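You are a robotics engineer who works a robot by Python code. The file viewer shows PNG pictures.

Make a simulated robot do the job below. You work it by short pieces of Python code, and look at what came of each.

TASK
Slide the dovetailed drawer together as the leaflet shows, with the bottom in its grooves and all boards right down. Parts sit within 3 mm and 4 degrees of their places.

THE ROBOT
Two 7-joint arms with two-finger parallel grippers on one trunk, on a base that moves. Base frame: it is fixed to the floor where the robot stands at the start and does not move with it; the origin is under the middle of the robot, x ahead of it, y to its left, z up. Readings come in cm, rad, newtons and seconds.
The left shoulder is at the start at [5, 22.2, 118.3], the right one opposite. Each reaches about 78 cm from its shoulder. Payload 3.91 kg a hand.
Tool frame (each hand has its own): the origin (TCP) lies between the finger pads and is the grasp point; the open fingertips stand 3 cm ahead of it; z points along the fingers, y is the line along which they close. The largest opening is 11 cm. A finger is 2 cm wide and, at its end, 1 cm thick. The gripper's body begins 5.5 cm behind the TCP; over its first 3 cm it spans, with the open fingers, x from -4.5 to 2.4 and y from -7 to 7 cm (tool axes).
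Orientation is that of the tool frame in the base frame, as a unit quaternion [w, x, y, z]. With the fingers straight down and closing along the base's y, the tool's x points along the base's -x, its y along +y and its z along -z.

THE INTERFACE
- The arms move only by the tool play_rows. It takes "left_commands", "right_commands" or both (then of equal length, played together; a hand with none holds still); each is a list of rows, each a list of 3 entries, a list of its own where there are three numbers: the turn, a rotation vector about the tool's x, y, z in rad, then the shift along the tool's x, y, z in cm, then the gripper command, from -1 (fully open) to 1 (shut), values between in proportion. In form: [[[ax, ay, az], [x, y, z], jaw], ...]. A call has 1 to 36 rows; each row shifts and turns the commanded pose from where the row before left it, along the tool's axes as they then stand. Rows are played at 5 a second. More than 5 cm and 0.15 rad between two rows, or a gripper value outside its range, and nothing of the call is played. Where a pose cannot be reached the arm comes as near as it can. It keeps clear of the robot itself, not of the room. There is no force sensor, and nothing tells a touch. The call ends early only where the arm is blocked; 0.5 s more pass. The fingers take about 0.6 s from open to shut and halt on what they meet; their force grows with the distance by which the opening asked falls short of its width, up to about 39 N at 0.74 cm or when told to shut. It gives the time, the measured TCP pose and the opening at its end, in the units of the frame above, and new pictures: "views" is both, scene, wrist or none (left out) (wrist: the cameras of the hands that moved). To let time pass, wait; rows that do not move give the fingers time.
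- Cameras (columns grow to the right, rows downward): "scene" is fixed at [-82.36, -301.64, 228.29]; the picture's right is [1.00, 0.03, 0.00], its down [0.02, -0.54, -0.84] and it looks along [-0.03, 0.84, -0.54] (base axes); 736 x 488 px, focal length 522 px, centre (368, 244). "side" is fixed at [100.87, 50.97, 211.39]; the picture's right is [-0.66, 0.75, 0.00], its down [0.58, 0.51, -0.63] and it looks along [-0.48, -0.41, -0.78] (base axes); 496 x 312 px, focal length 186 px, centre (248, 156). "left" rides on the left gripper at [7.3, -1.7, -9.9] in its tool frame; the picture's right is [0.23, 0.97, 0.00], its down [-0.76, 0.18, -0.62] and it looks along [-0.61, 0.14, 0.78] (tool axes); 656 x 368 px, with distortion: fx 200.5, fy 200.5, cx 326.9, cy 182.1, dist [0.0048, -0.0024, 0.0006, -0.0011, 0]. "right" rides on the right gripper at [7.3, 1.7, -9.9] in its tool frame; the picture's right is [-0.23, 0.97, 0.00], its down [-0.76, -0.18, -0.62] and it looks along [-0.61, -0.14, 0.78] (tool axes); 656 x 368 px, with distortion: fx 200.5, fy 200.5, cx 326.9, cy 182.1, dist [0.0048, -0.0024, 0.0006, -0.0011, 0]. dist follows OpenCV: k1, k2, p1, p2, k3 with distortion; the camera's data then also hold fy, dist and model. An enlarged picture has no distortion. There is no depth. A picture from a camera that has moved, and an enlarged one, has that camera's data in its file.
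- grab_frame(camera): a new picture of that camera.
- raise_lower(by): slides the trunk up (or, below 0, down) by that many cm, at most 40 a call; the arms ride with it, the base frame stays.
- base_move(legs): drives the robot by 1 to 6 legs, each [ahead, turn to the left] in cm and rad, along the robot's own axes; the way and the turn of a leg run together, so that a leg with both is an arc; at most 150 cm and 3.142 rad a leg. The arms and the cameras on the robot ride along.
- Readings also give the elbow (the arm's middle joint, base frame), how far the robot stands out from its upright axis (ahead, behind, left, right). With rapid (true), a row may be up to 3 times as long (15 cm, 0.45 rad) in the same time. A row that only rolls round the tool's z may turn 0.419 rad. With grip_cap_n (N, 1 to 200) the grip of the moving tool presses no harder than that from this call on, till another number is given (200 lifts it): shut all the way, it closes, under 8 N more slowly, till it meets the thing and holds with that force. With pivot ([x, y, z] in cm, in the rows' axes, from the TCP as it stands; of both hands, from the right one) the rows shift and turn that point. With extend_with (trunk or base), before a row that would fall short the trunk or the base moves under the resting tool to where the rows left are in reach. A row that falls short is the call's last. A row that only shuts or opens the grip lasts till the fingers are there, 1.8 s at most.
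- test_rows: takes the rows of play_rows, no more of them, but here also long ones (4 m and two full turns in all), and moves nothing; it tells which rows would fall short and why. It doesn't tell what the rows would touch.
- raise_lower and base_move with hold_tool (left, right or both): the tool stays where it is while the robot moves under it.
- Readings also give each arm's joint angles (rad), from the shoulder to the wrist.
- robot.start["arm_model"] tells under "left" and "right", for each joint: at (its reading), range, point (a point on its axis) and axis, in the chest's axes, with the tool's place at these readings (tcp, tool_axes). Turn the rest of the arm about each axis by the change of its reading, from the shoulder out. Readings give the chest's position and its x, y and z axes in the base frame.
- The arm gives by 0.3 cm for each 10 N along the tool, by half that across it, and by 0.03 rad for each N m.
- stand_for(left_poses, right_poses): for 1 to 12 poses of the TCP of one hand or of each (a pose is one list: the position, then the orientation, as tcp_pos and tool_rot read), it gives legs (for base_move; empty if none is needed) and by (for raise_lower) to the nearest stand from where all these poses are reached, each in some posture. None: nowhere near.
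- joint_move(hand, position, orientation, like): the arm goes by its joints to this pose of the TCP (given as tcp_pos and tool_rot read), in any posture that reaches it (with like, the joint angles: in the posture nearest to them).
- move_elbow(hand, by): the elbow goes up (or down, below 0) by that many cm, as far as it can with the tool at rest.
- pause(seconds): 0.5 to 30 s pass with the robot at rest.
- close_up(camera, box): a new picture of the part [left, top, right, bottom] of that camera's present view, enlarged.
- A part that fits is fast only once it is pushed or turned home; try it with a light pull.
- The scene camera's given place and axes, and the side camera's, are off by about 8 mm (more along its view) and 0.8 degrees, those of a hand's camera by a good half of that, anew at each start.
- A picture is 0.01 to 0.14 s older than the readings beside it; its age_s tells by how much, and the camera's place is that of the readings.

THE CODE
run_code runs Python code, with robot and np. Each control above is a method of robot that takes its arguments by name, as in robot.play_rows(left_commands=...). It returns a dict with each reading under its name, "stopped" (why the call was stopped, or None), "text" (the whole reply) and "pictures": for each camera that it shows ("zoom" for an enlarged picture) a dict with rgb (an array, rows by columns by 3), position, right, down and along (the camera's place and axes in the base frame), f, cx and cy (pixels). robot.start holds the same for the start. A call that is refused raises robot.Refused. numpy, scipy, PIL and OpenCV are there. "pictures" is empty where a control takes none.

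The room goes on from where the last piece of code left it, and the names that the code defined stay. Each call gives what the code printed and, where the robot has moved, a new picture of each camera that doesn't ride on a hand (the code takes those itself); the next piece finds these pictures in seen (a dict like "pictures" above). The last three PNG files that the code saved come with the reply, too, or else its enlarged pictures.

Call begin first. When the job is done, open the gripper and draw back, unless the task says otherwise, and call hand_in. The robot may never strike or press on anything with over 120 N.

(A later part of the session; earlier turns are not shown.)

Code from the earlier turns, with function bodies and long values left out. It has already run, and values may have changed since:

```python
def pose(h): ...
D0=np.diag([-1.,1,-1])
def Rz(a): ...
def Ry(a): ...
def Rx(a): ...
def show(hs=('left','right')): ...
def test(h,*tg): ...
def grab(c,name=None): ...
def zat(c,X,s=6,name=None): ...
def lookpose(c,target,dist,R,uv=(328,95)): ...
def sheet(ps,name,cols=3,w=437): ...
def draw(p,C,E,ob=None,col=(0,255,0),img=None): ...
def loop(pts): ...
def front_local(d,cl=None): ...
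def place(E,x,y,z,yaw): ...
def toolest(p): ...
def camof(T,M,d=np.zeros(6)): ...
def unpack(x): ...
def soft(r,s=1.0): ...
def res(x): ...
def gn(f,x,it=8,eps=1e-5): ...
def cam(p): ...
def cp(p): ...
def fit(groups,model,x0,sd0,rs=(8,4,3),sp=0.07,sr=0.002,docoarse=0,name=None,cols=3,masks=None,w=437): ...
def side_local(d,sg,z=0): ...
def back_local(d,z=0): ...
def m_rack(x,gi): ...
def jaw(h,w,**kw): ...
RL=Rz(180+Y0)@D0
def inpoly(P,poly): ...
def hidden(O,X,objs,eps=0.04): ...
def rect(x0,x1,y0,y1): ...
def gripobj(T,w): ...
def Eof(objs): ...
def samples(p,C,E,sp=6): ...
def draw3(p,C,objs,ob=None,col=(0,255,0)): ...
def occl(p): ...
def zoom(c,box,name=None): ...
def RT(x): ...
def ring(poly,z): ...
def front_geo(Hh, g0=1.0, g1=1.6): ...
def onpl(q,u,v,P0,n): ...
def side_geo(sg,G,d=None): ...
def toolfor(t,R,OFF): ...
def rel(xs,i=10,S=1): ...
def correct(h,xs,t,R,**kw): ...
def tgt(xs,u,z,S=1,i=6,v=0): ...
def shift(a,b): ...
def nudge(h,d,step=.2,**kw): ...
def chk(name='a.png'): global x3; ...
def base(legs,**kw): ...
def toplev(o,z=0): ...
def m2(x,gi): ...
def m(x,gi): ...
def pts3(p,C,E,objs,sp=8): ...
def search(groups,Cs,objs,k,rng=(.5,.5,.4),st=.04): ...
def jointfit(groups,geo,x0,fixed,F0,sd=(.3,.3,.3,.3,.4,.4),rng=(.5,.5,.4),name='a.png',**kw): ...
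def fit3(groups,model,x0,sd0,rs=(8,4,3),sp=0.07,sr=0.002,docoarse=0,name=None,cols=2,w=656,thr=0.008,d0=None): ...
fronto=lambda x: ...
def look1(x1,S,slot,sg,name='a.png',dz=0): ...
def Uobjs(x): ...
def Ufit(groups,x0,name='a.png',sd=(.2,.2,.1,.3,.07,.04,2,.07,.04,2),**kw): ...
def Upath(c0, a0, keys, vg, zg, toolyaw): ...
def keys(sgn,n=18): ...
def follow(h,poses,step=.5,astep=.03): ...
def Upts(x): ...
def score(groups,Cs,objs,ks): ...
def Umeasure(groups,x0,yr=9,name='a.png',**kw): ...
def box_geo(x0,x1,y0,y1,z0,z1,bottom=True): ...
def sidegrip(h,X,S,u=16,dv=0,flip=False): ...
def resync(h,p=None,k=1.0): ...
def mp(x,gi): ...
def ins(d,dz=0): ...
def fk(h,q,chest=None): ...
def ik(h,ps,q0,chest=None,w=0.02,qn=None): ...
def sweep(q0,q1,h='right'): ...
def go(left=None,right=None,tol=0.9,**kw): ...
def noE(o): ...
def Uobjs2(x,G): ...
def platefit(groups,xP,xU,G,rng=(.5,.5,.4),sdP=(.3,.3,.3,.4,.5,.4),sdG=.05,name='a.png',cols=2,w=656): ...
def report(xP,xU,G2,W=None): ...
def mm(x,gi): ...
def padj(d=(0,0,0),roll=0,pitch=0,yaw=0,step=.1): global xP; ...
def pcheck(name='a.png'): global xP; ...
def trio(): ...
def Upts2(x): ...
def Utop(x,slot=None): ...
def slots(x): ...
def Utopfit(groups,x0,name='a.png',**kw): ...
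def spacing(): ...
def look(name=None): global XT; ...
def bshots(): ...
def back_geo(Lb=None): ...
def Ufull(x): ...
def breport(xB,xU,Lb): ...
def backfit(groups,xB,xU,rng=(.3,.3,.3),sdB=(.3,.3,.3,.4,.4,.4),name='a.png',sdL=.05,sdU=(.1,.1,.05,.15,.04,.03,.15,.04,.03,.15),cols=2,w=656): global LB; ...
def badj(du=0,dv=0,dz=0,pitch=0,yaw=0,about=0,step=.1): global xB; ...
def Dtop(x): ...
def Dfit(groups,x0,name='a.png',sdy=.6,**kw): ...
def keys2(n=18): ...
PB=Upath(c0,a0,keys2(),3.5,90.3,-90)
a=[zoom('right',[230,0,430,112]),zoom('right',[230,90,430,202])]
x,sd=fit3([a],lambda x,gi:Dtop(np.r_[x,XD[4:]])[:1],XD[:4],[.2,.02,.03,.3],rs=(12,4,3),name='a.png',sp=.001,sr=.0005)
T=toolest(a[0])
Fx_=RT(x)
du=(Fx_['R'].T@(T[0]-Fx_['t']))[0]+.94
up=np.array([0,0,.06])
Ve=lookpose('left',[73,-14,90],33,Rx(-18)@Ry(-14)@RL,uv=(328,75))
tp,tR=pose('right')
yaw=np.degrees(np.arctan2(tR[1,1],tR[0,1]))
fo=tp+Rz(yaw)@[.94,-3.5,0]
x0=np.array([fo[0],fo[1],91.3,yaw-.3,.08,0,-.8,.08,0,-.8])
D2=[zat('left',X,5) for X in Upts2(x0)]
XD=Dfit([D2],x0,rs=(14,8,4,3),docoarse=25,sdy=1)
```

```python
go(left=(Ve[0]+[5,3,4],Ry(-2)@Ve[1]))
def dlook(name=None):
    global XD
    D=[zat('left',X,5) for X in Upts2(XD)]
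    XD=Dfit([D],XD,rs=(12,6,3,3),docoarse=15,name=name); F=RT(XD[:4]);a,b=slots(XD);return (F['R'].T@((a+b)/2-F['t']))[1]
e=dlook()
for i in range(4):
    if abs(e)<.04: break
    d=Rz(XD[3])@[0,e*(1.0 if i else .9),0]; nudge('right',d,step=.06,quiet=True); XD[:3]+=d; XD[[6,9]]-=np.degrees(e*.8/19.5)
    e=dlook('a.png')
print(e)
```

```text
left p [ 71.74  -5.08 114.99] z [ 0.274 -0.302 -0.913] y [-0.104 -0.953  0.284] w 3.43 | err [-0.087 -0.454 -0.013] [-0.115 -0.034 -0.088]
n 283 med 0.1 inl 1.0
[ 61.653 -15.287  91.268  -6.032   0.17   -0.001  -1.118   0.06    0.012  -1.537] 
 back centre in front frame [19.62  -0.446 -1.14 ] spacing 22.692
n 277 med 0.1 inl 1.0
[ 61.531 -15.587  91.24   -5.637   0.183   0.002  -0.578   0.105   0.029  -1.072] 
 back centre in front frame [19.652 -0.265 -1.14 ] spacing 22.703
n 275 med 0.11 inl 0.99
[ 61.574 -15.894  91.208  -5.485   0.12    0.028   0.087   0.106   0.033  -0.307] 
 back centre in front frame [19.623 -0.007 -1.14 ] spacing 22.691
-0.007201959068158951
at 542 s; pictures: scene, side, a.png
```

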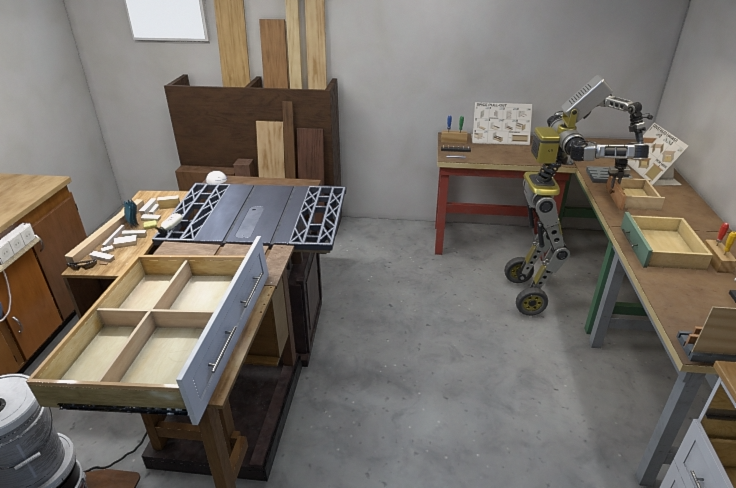

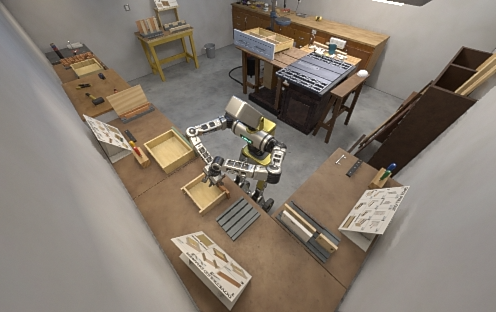

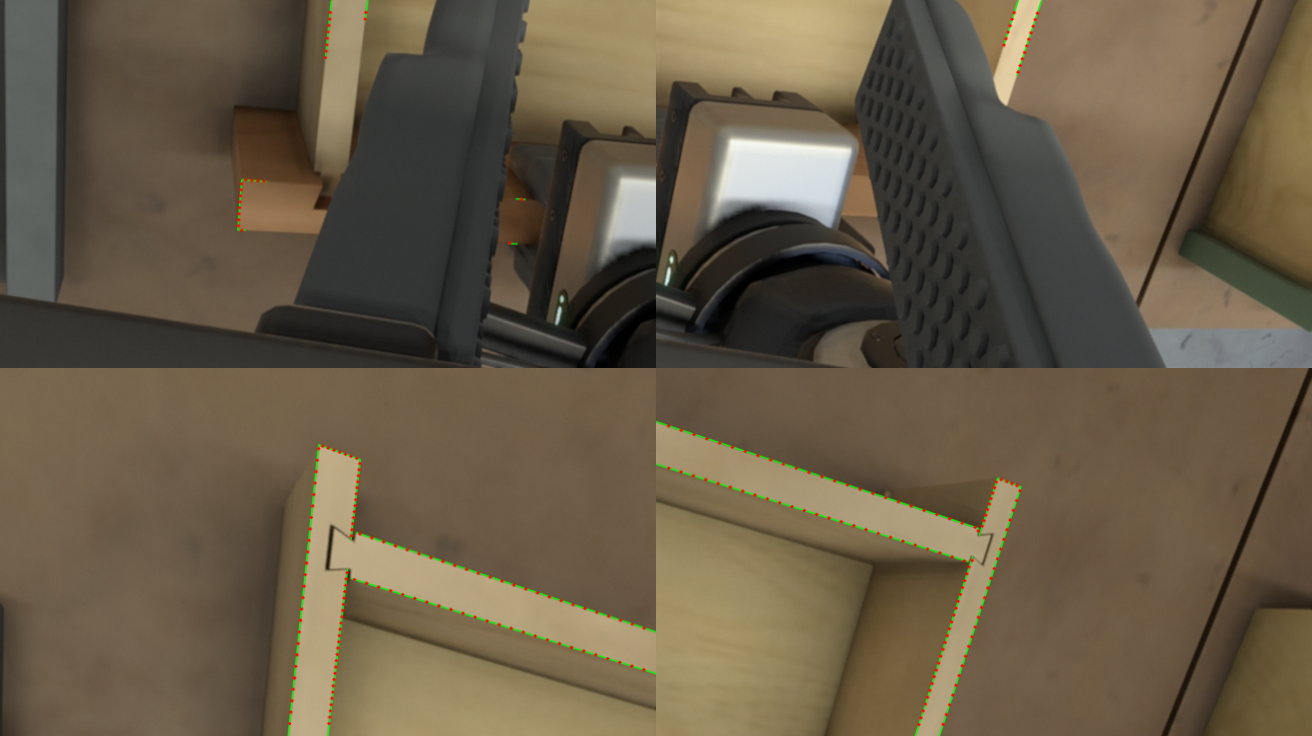

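```python
show()
print(pose('left')); print(pose('right'))
grab('side','s.png'); grab('left','l.png'); grab('right','r.png')
```

```text
left p [ 71.74  -5.05 114.99] z [ 0.274 -0.304 -0.912] y [-0.104 -0.952  0.286] w 3.43 | err [-0.087 -0.424 -0.013] [-0.245 -0.047 -0.108]
right p [ 61.05 -12.35  90.29] z [ 0.003  0.003 -1.   ] y [ 0.996 -0.092  0.003] w 1.88 | err [-0.007 -0.007  0.03 ] [ 0.154 -0.17   0.202]
(array([ 71.74,  -5.05, 114.99]), array([[ 0.956, -0.104,  0.274],
       [-0.017, -0.952, -0.304],
       [ 0.293,  0.286, -0.912]]))
(array([ 61.05, -12.35,  90.29]), array([[ 0.092,  0.996,  0.003],
       [ 0.996, -0.092,  0.003],
       [ 0.003,  0.003, -1.   ]]))
at 542 s; pictures: s.png, l.png, r.png
```

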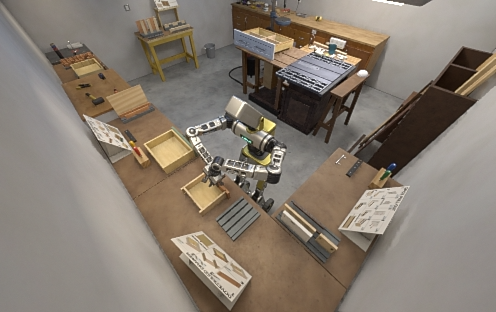

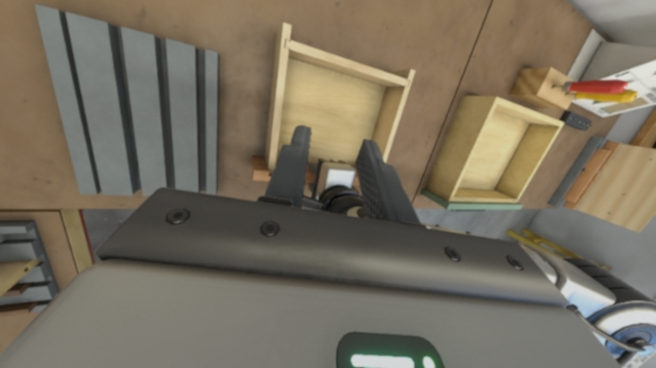

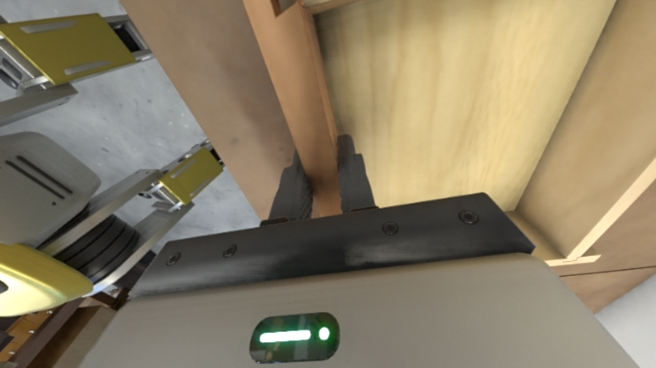

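```python
resync('left')
go(left=([60,16,120],RL),step=2.5)
u=Rz(-5.5)@np.array([1,0,0])
nudge('right',u*0.08,step=.04)
robot.pause(seconds=.5)
jaw('right',2.5); jaw('right',4.5)
nudge('right',[0,0,9],step=1.5)
grab('right','r.png'); grab('left','l.png')
```

```text
left p [ 60.06  16.17 120.14] z [-0.002 -0.002 -1.   ] y [-0.09  -0.996  0.002] w 3.43 | err [0.06 0.17 0.14] [-0.109  0.12   0.312]
right p [ 61.05 -12.36  90.29] z [ 0.004  0.004 -1.   ] y [ 0.996 -0.092  0.004] w 1.88 | err [-0.086 -0.009  0.03 ] [ 0.231 -0.254  0.202]
right width 2.48 None
right width 4.48 None
right p [ 61.1  -12.57  99.18] z [ 0.003  0.003 -1.   ] y [ 0.996 -0.095  0.003] w 4.48 | err [-0.036 -0.219 -0.08 ] [ 0.154 -0.17   0.04 ]
at 549 s; pictures: scene, side, r.png, l.png
```

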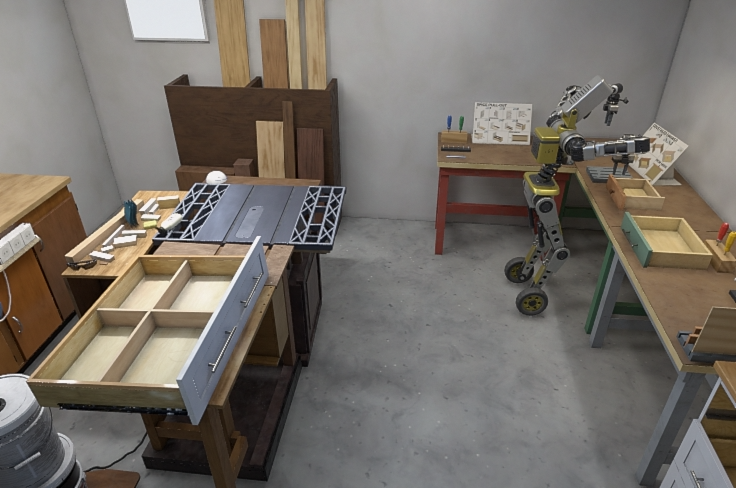

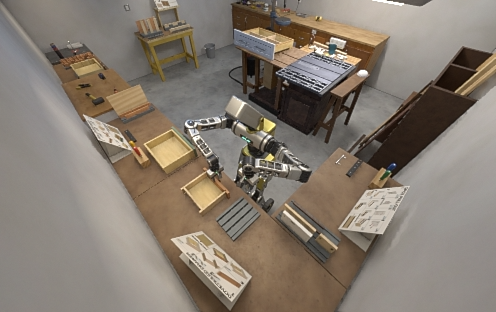

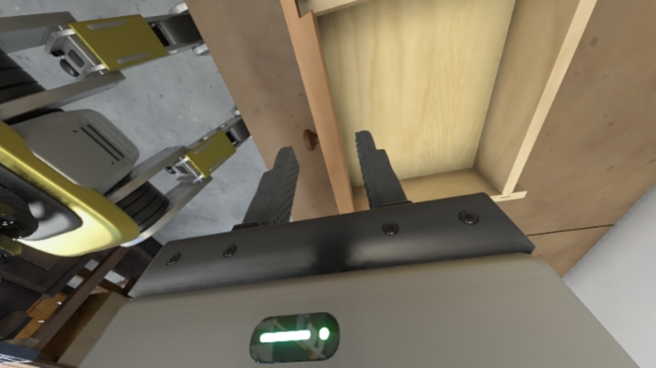

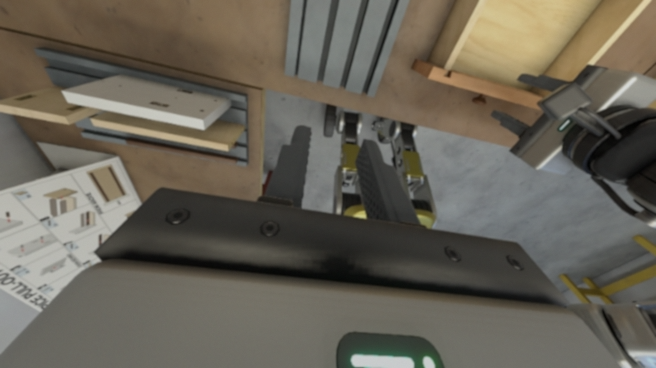

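```python
nudge('right',[0,0,12],step=3)
print(test('right',([50,-36,115],Rz(-45)@D0)))
go(right=([50,-36,115],Rz(-45)@D0),step=3)
jaw('left',11)
C=RT(XD[:4]); ctr=C['t']+C['R']@[10,0,-1]
for Rr in (RL,Rz(174.5)@D0@Ry(0),Ry(-20)@RL,Ry(20)@RL):
    lp=lookpose('left',ctr,34,Rr,uv=(328,100)); print(lp[0], test('left',lp))
```

```text
right p [ 61.27 -12.28 111.52] z [ 0.002  0.004 -1.   ] y [ 0.996 -0.092  0.001] w 4.48 | err [0.134 0.071 0.26 ] [ 0.239 -0.093  0.202]
every row is in reach
{'stopped': None, 'text': 'every row is in reach', 'every row is in reach': '', 'pictures': {}}
right p [ 49.79 -36.31 114.9 ] z [ 0.003  0.007 -1.   ] y [0.704 0.71  0.007] w 4.48 | err [-0.21 -0.31 -0.1 ] [ 0.423 -0.175  0.227]
left width 10.98 None
every row is in reach
[ 74.369 -16.805 113.165] {'stopped': None, 'text': 'every row is in reach', 'every row is in reach': '', 'pictures': {}}
every row is in reach
[ 74.369 -16.806 113.165] {'stopped': None, 'text': 'every row is in reach', 'every row is in reach': '', 'pictures': {}}
every row is in reach
[ 66.346 -16.805 112.752] {'stopped': None, 'text': 'every row is in reach', 'every row is in reach': '', 'pictures': {}}
left hand would fall short: row 3, 4 (row 3: joint 6 at its end (1 is at the shoulder); short by 1.4 cm and 0.017 rad; no clear posture reaches the last pose from here; it does with the base 20.0 cm ahead and 0.0 to the left; with extend_with the robot looks for a place from which the rows are in reach)
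[ 82.049 -16.805 110.809] {'stopped': None, 'text': 'left hand would fall short: row 3, 4 (row 3: joint 6 at its end (1 is at the shoulder); short by 1.4 cm and 0.017 rad; no clear posture reaches the last pose from here; it does with the base 20.0 cm ahead and 0.0 to the left; with extend_with the robot looks for a place from which the rows are in reach)', 'left hand would fall short': 'row 3, 4 (row 3: joint 6 at its end (1 is at the shoulder); short by 1.4 cm and 0.017 rad; no clear posture reaches the last pose from here; it does with the base 20.0 cm ahead and 0.0 to the left; with extend_with the robot looks for a place from which the rows are in reach)', 'pictures': {}}
at 554 s; pictures: scene, side
```

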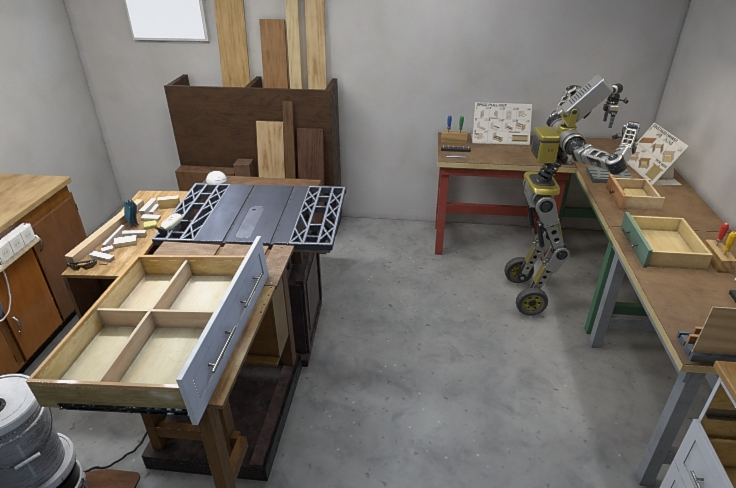

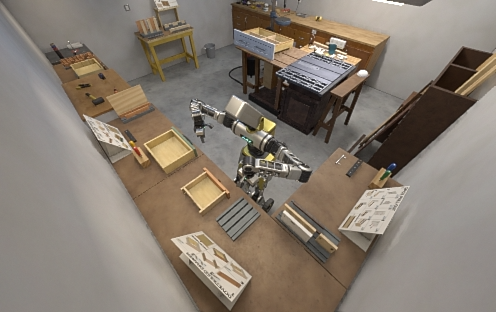

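```python
go(left=lookpose('left',ctr,32,Ry(-20)@RL,uv=(328,100)),step=3)
grab('left','l.png')
D1=[zat('left',X,5) for X in Upts2(XD)]
XD1=Dfit([D1],XD,rs=(12,6,3,3),docoarse=15,name='a.png')
```

```text
left p [ 66.44 -16.52 110.76] z [ 0.336  0.01  -0.942] y [-0.086 -0.995 -0.041] w 10.98 | err [-0.035  0.37   0.002] [0.53  0.369 0.211]
n 396 med 0.16 inl 0.99
[ 61.625 -15.968  91.214  -5.449   0.088   0.048   0.145   0.063   0.062  -0.311] 
 back centre in front frame [19.586  0.026 -1.14 ] spacing 22.703
at 557 s; pictures: scene, side, l.png, a.png
```

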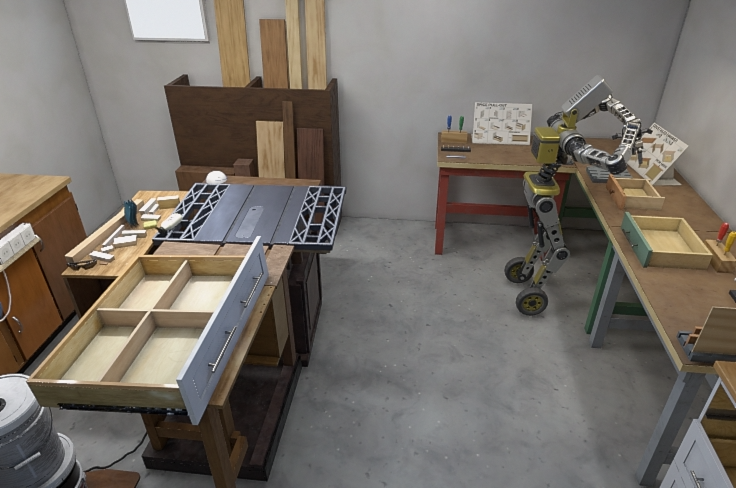

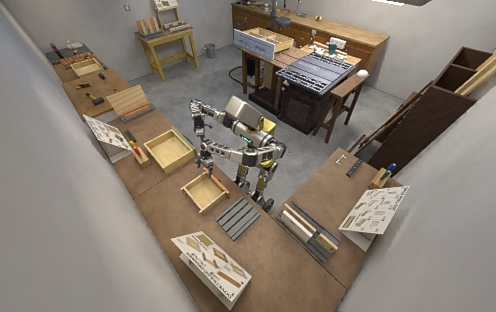

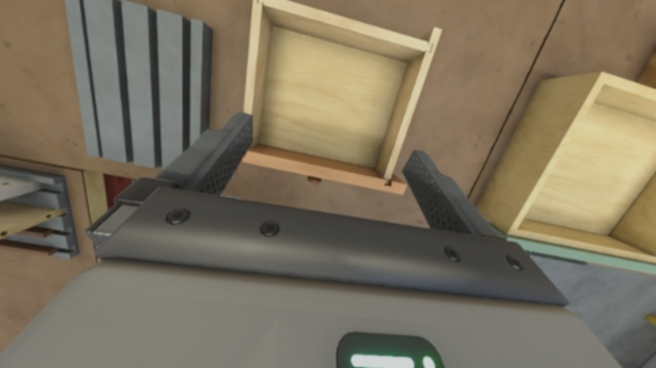

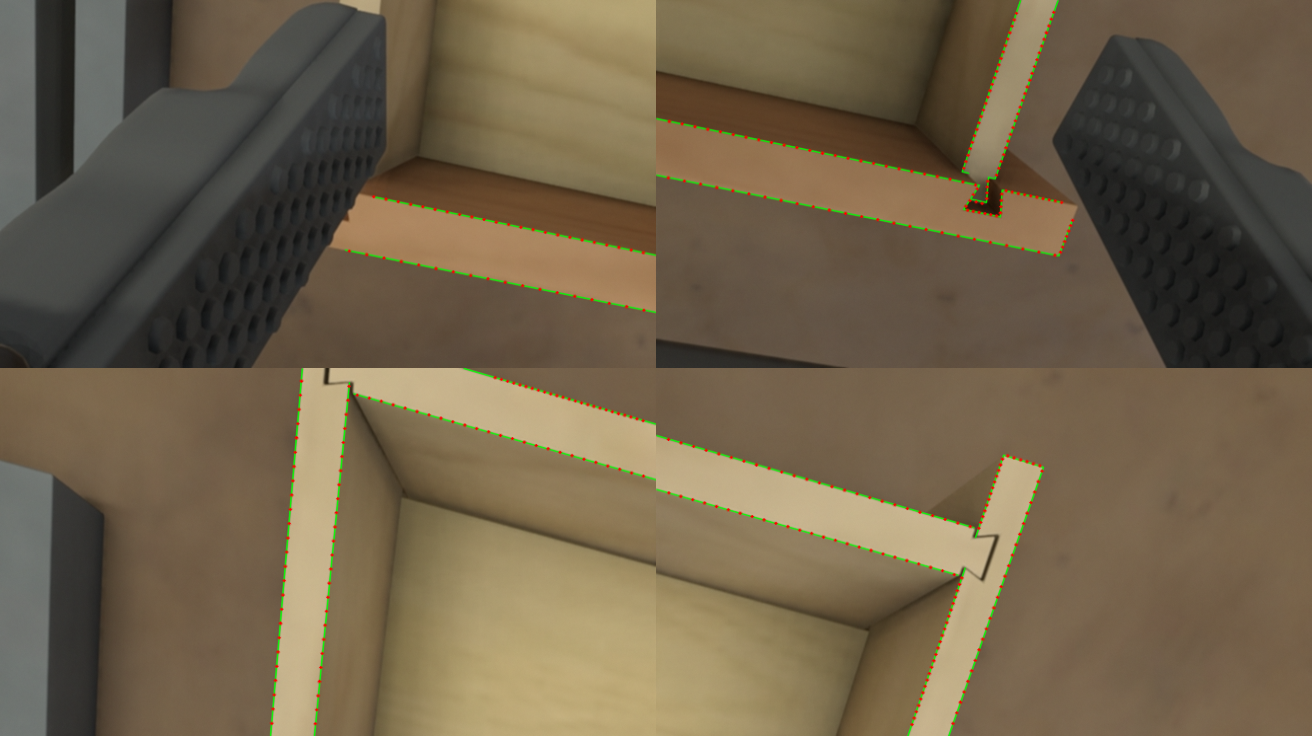

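```python
XD=XD1
go(left=lookpose('left',ctr+[0,2,0],38,Ry(-20)@RL,uv=(328,95)),step=2)
grab('left','l.png')
D2=[zat('left',X,6) for X in Upts2(XD)]
XD2=Dfit([D2],XD,rs=(12,6,3,3),docoarse=15,name='a.png')
z=zat('left',ctr,2.2,'b.png')
```

```text
left p [ 65.34 -14.46 116.65] z [ 0.338  0.008 -0.941] y [-0.086 -0.995 -0.039] w 10.98 | err [ 0.049  0.276 -0.035] [0.412 0.262 0.19 ]
n 488 med 0.16 inl 0.98
[ 61.653 -15.909  91.238  -5.332   0.067   0.025   0.076   0.015   0.057  -0.293] 
 back centre in front frame [19.551  0.004 -1.14 ] spacing 22.655
at 558 s; pictures: scene, side, l.png, a.png, b.png
```

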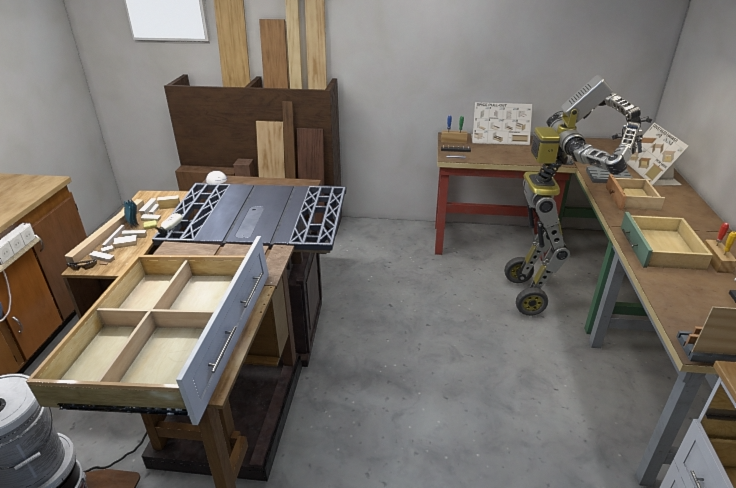

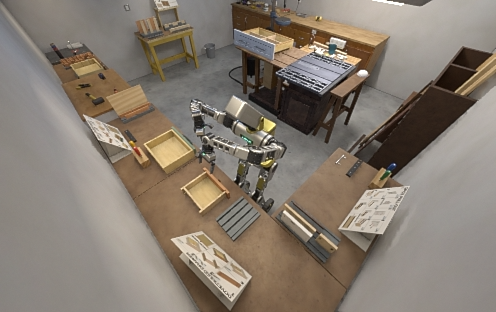

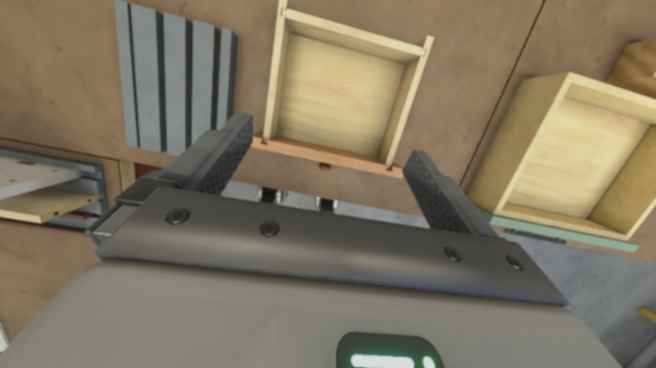

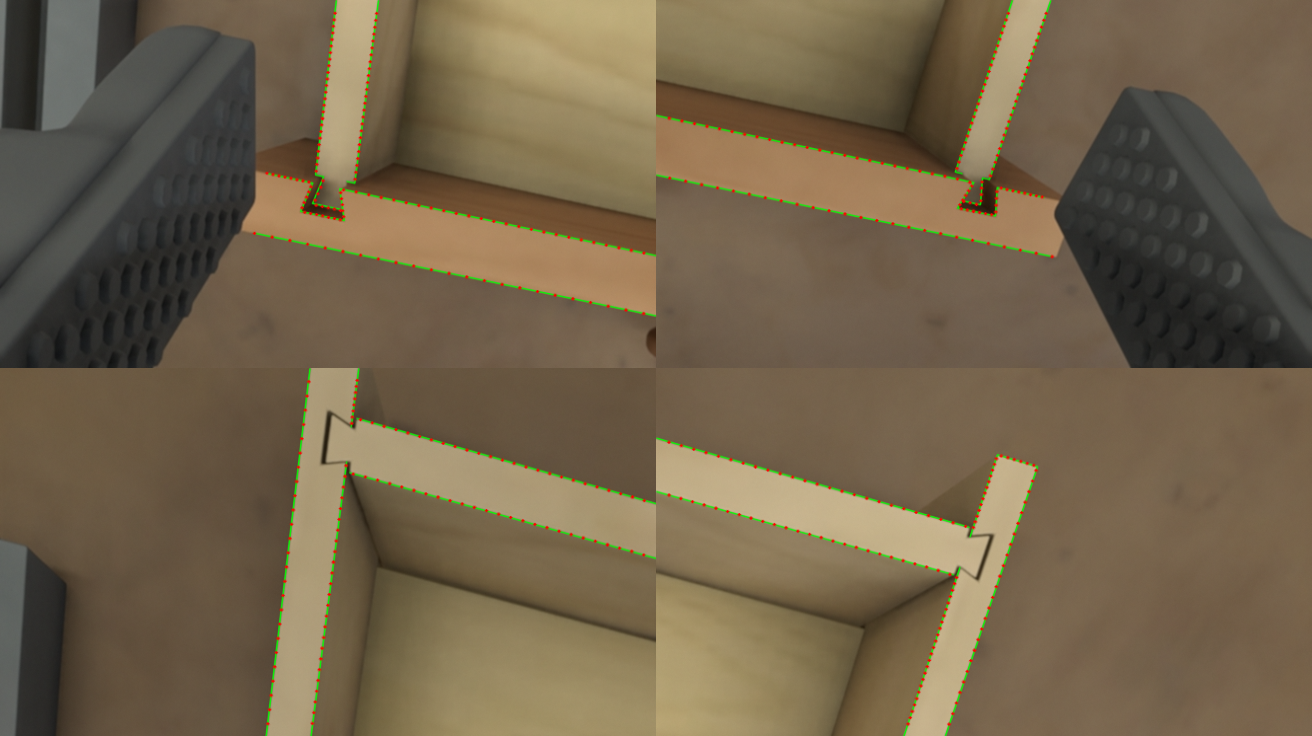

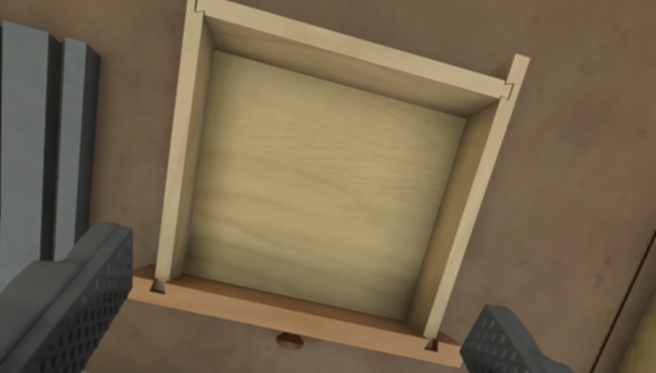

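```python
F=RT(XD2[:4])
P=lambda u,v,z:F['t']+F['R']@np.array([u,v,z])
zs=[zat('left',P(19,0,-7.5),6),zat('left',P(0,0,-7.5),6),zat('left',P(10,11,-7.5),6),zat('left',P(10,-11,-7.5),6)]
sheet(zs,'a.png',2,656)
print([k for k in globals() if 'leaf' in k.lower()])
lp=lookpose('left',[96,8,97],38,Ry(-60)@RL,uv=(328,95)); print(lp[0],test('left',lp)['text'])
import glob,os
print(sorted(glob.glob('*.png'),key=os.path.getmtime)[:40])
```

```text
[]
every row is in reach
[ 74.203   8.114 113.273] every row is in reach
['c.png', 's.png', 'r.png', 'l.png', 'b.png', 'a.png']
at 558 s; pictures: scene, side, a.png
```

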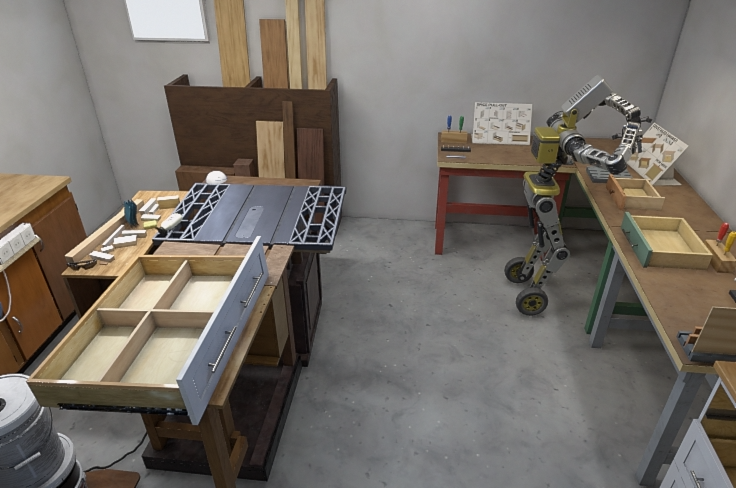

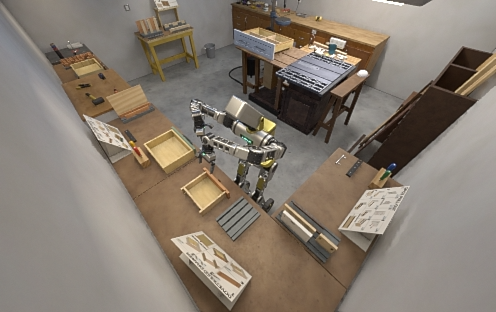

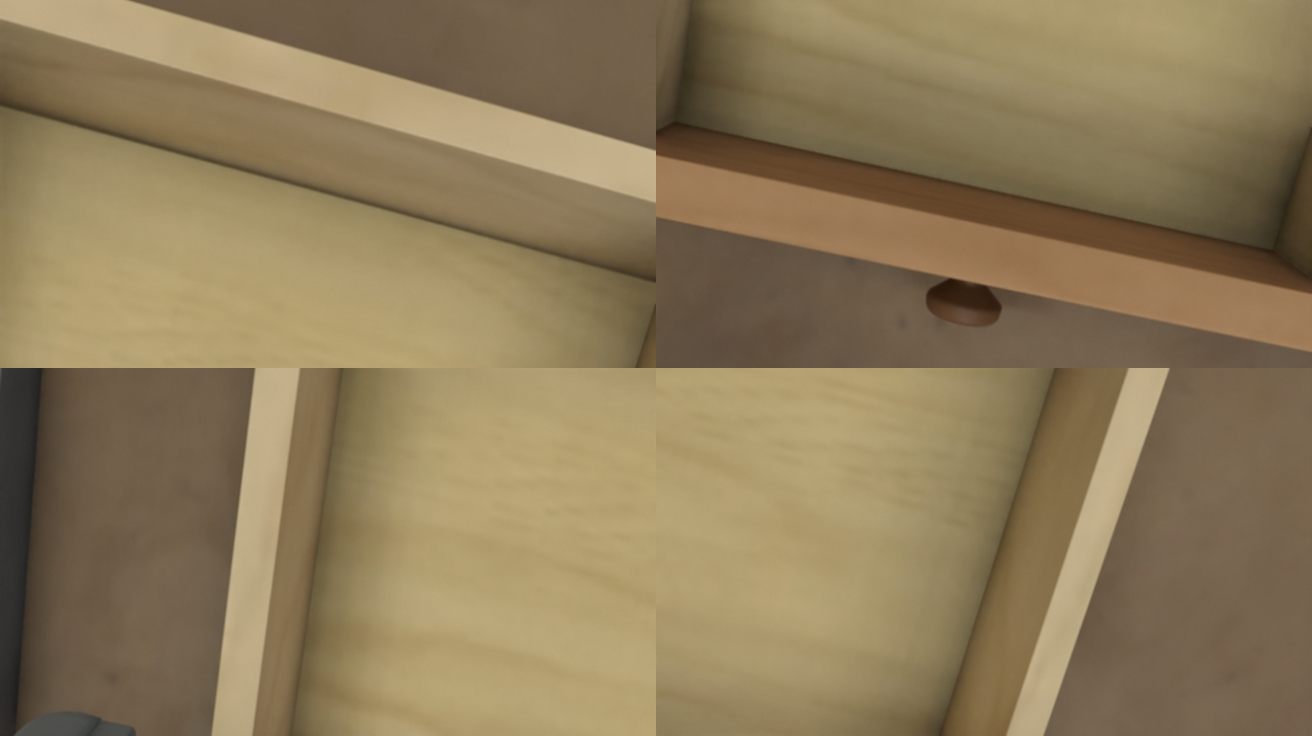

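```python
tgt=([58,10,118],Ry(-45)@RL)
print(test('left',tgt)['text'])
go(left=tgt,step=3)
grab('left','l.png')
z=zat('left',[97,8,95],2.4,'a.png')
```

```text
every row is in reach
every row is in reach
left p [ 57.94  10.15 117.93] z [ 0.705 -0.003 -0.709] y [-0.07  -0.995 -0.066] w 10.98 | err [-0.06  0.15 -0.07] [-0.087  0.148 -0.149]
at 560 s; pictures: scene, side, l.png, a.png
```

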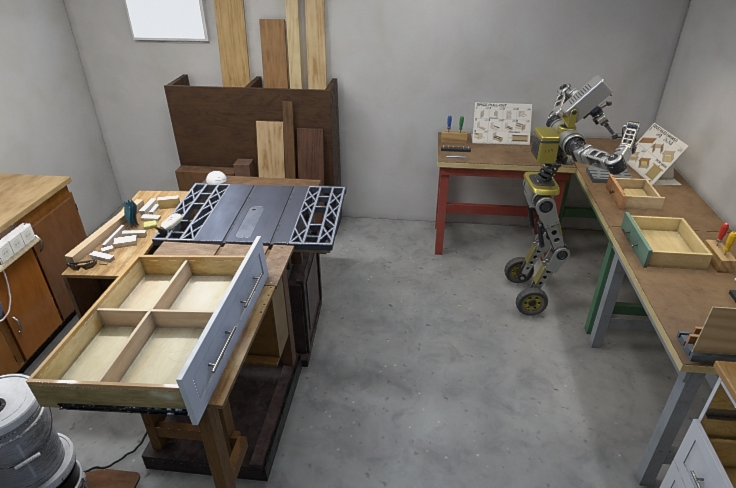

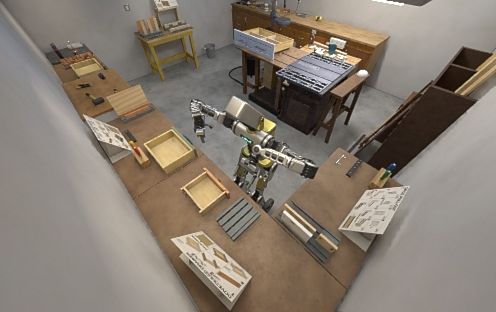

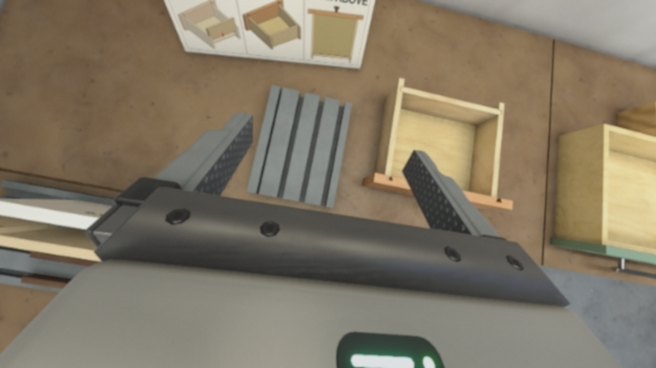

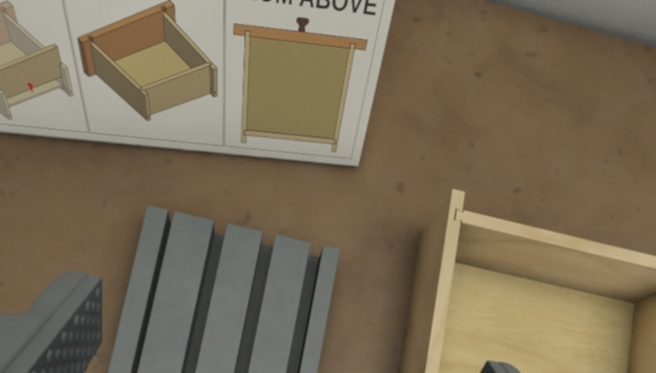

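```python
jaw('right',11)
go(left=([52,18,118],Ry(-45)@RL),step=3)
robot.pause(seconds=1.5)
show()
z=zoom('side',[150,130,290,260],'a.png')
```

```text
right width 10.94 None
left p [ 57.98  10.19 117.97] z [ 0.703 -0.001 -0.711] y [-0.069 -0.995 -0.067] w 10.98 | err [ 5.98 -7.81 -0.03] [ 0.021  0.292 -0.098]
time_s: 561.5
left_tcp_pos: [57.98, 10.19, 117.97]
left_tool_rot: [-0.018, 0.924, -0.045, 0.38]
left_width: 10.98
left_joint angles: [2.45, 1.035, -1.813, 2.51, -1.669, 1.433, 1.377]
left_elbow: [38.58, 38.61, 131.16]
left hand out of reach, approached as far as the arm can: row 1 (row 1: joint 4 at its end (1 is at the shoulder); short by 2.4 cm and 0.0 rad)
right_tcp_pos: [49.83, -36.28, 114.87]
right_tool_rot: [-0.001, 0.383, 0.924, 0.0]
right_width: 10.94
right_joint angles: [2.126, 1.323, -1.517, 2.295, -1.052, 1.906, -1.285]
right_elbow: [35.66, -59.13, 123.44]
left joints allow a turn a
Traceback (most recent call last):
  File "code132", line 2, in <module>
    go(left=([52,18,118],Ry(-45)@RL),step=3)
    ~~^^^^^^^^^^^^^^^^^^^^^^^^^^^^^^^^^^^^^^
  File "code87", line 10, in go
    print(r['text'][:600]); CMD[h]=pose(h); raise RuntimeError('short')
                                            ^^^^^^^^^^^^^^^^^^^^^^^^^^^
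RuntimeError: short
at 562 s; pictures: scene, side
```

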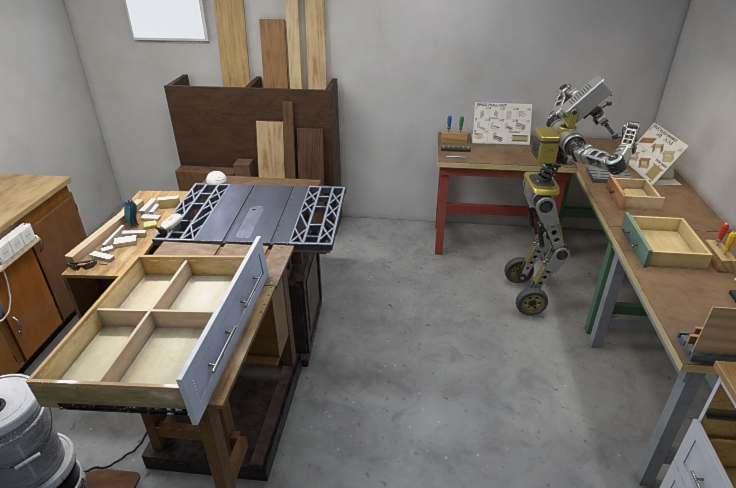

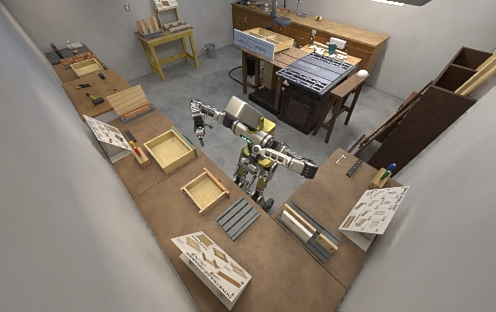

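Request:
hand_in()

```text
Handed in.
```

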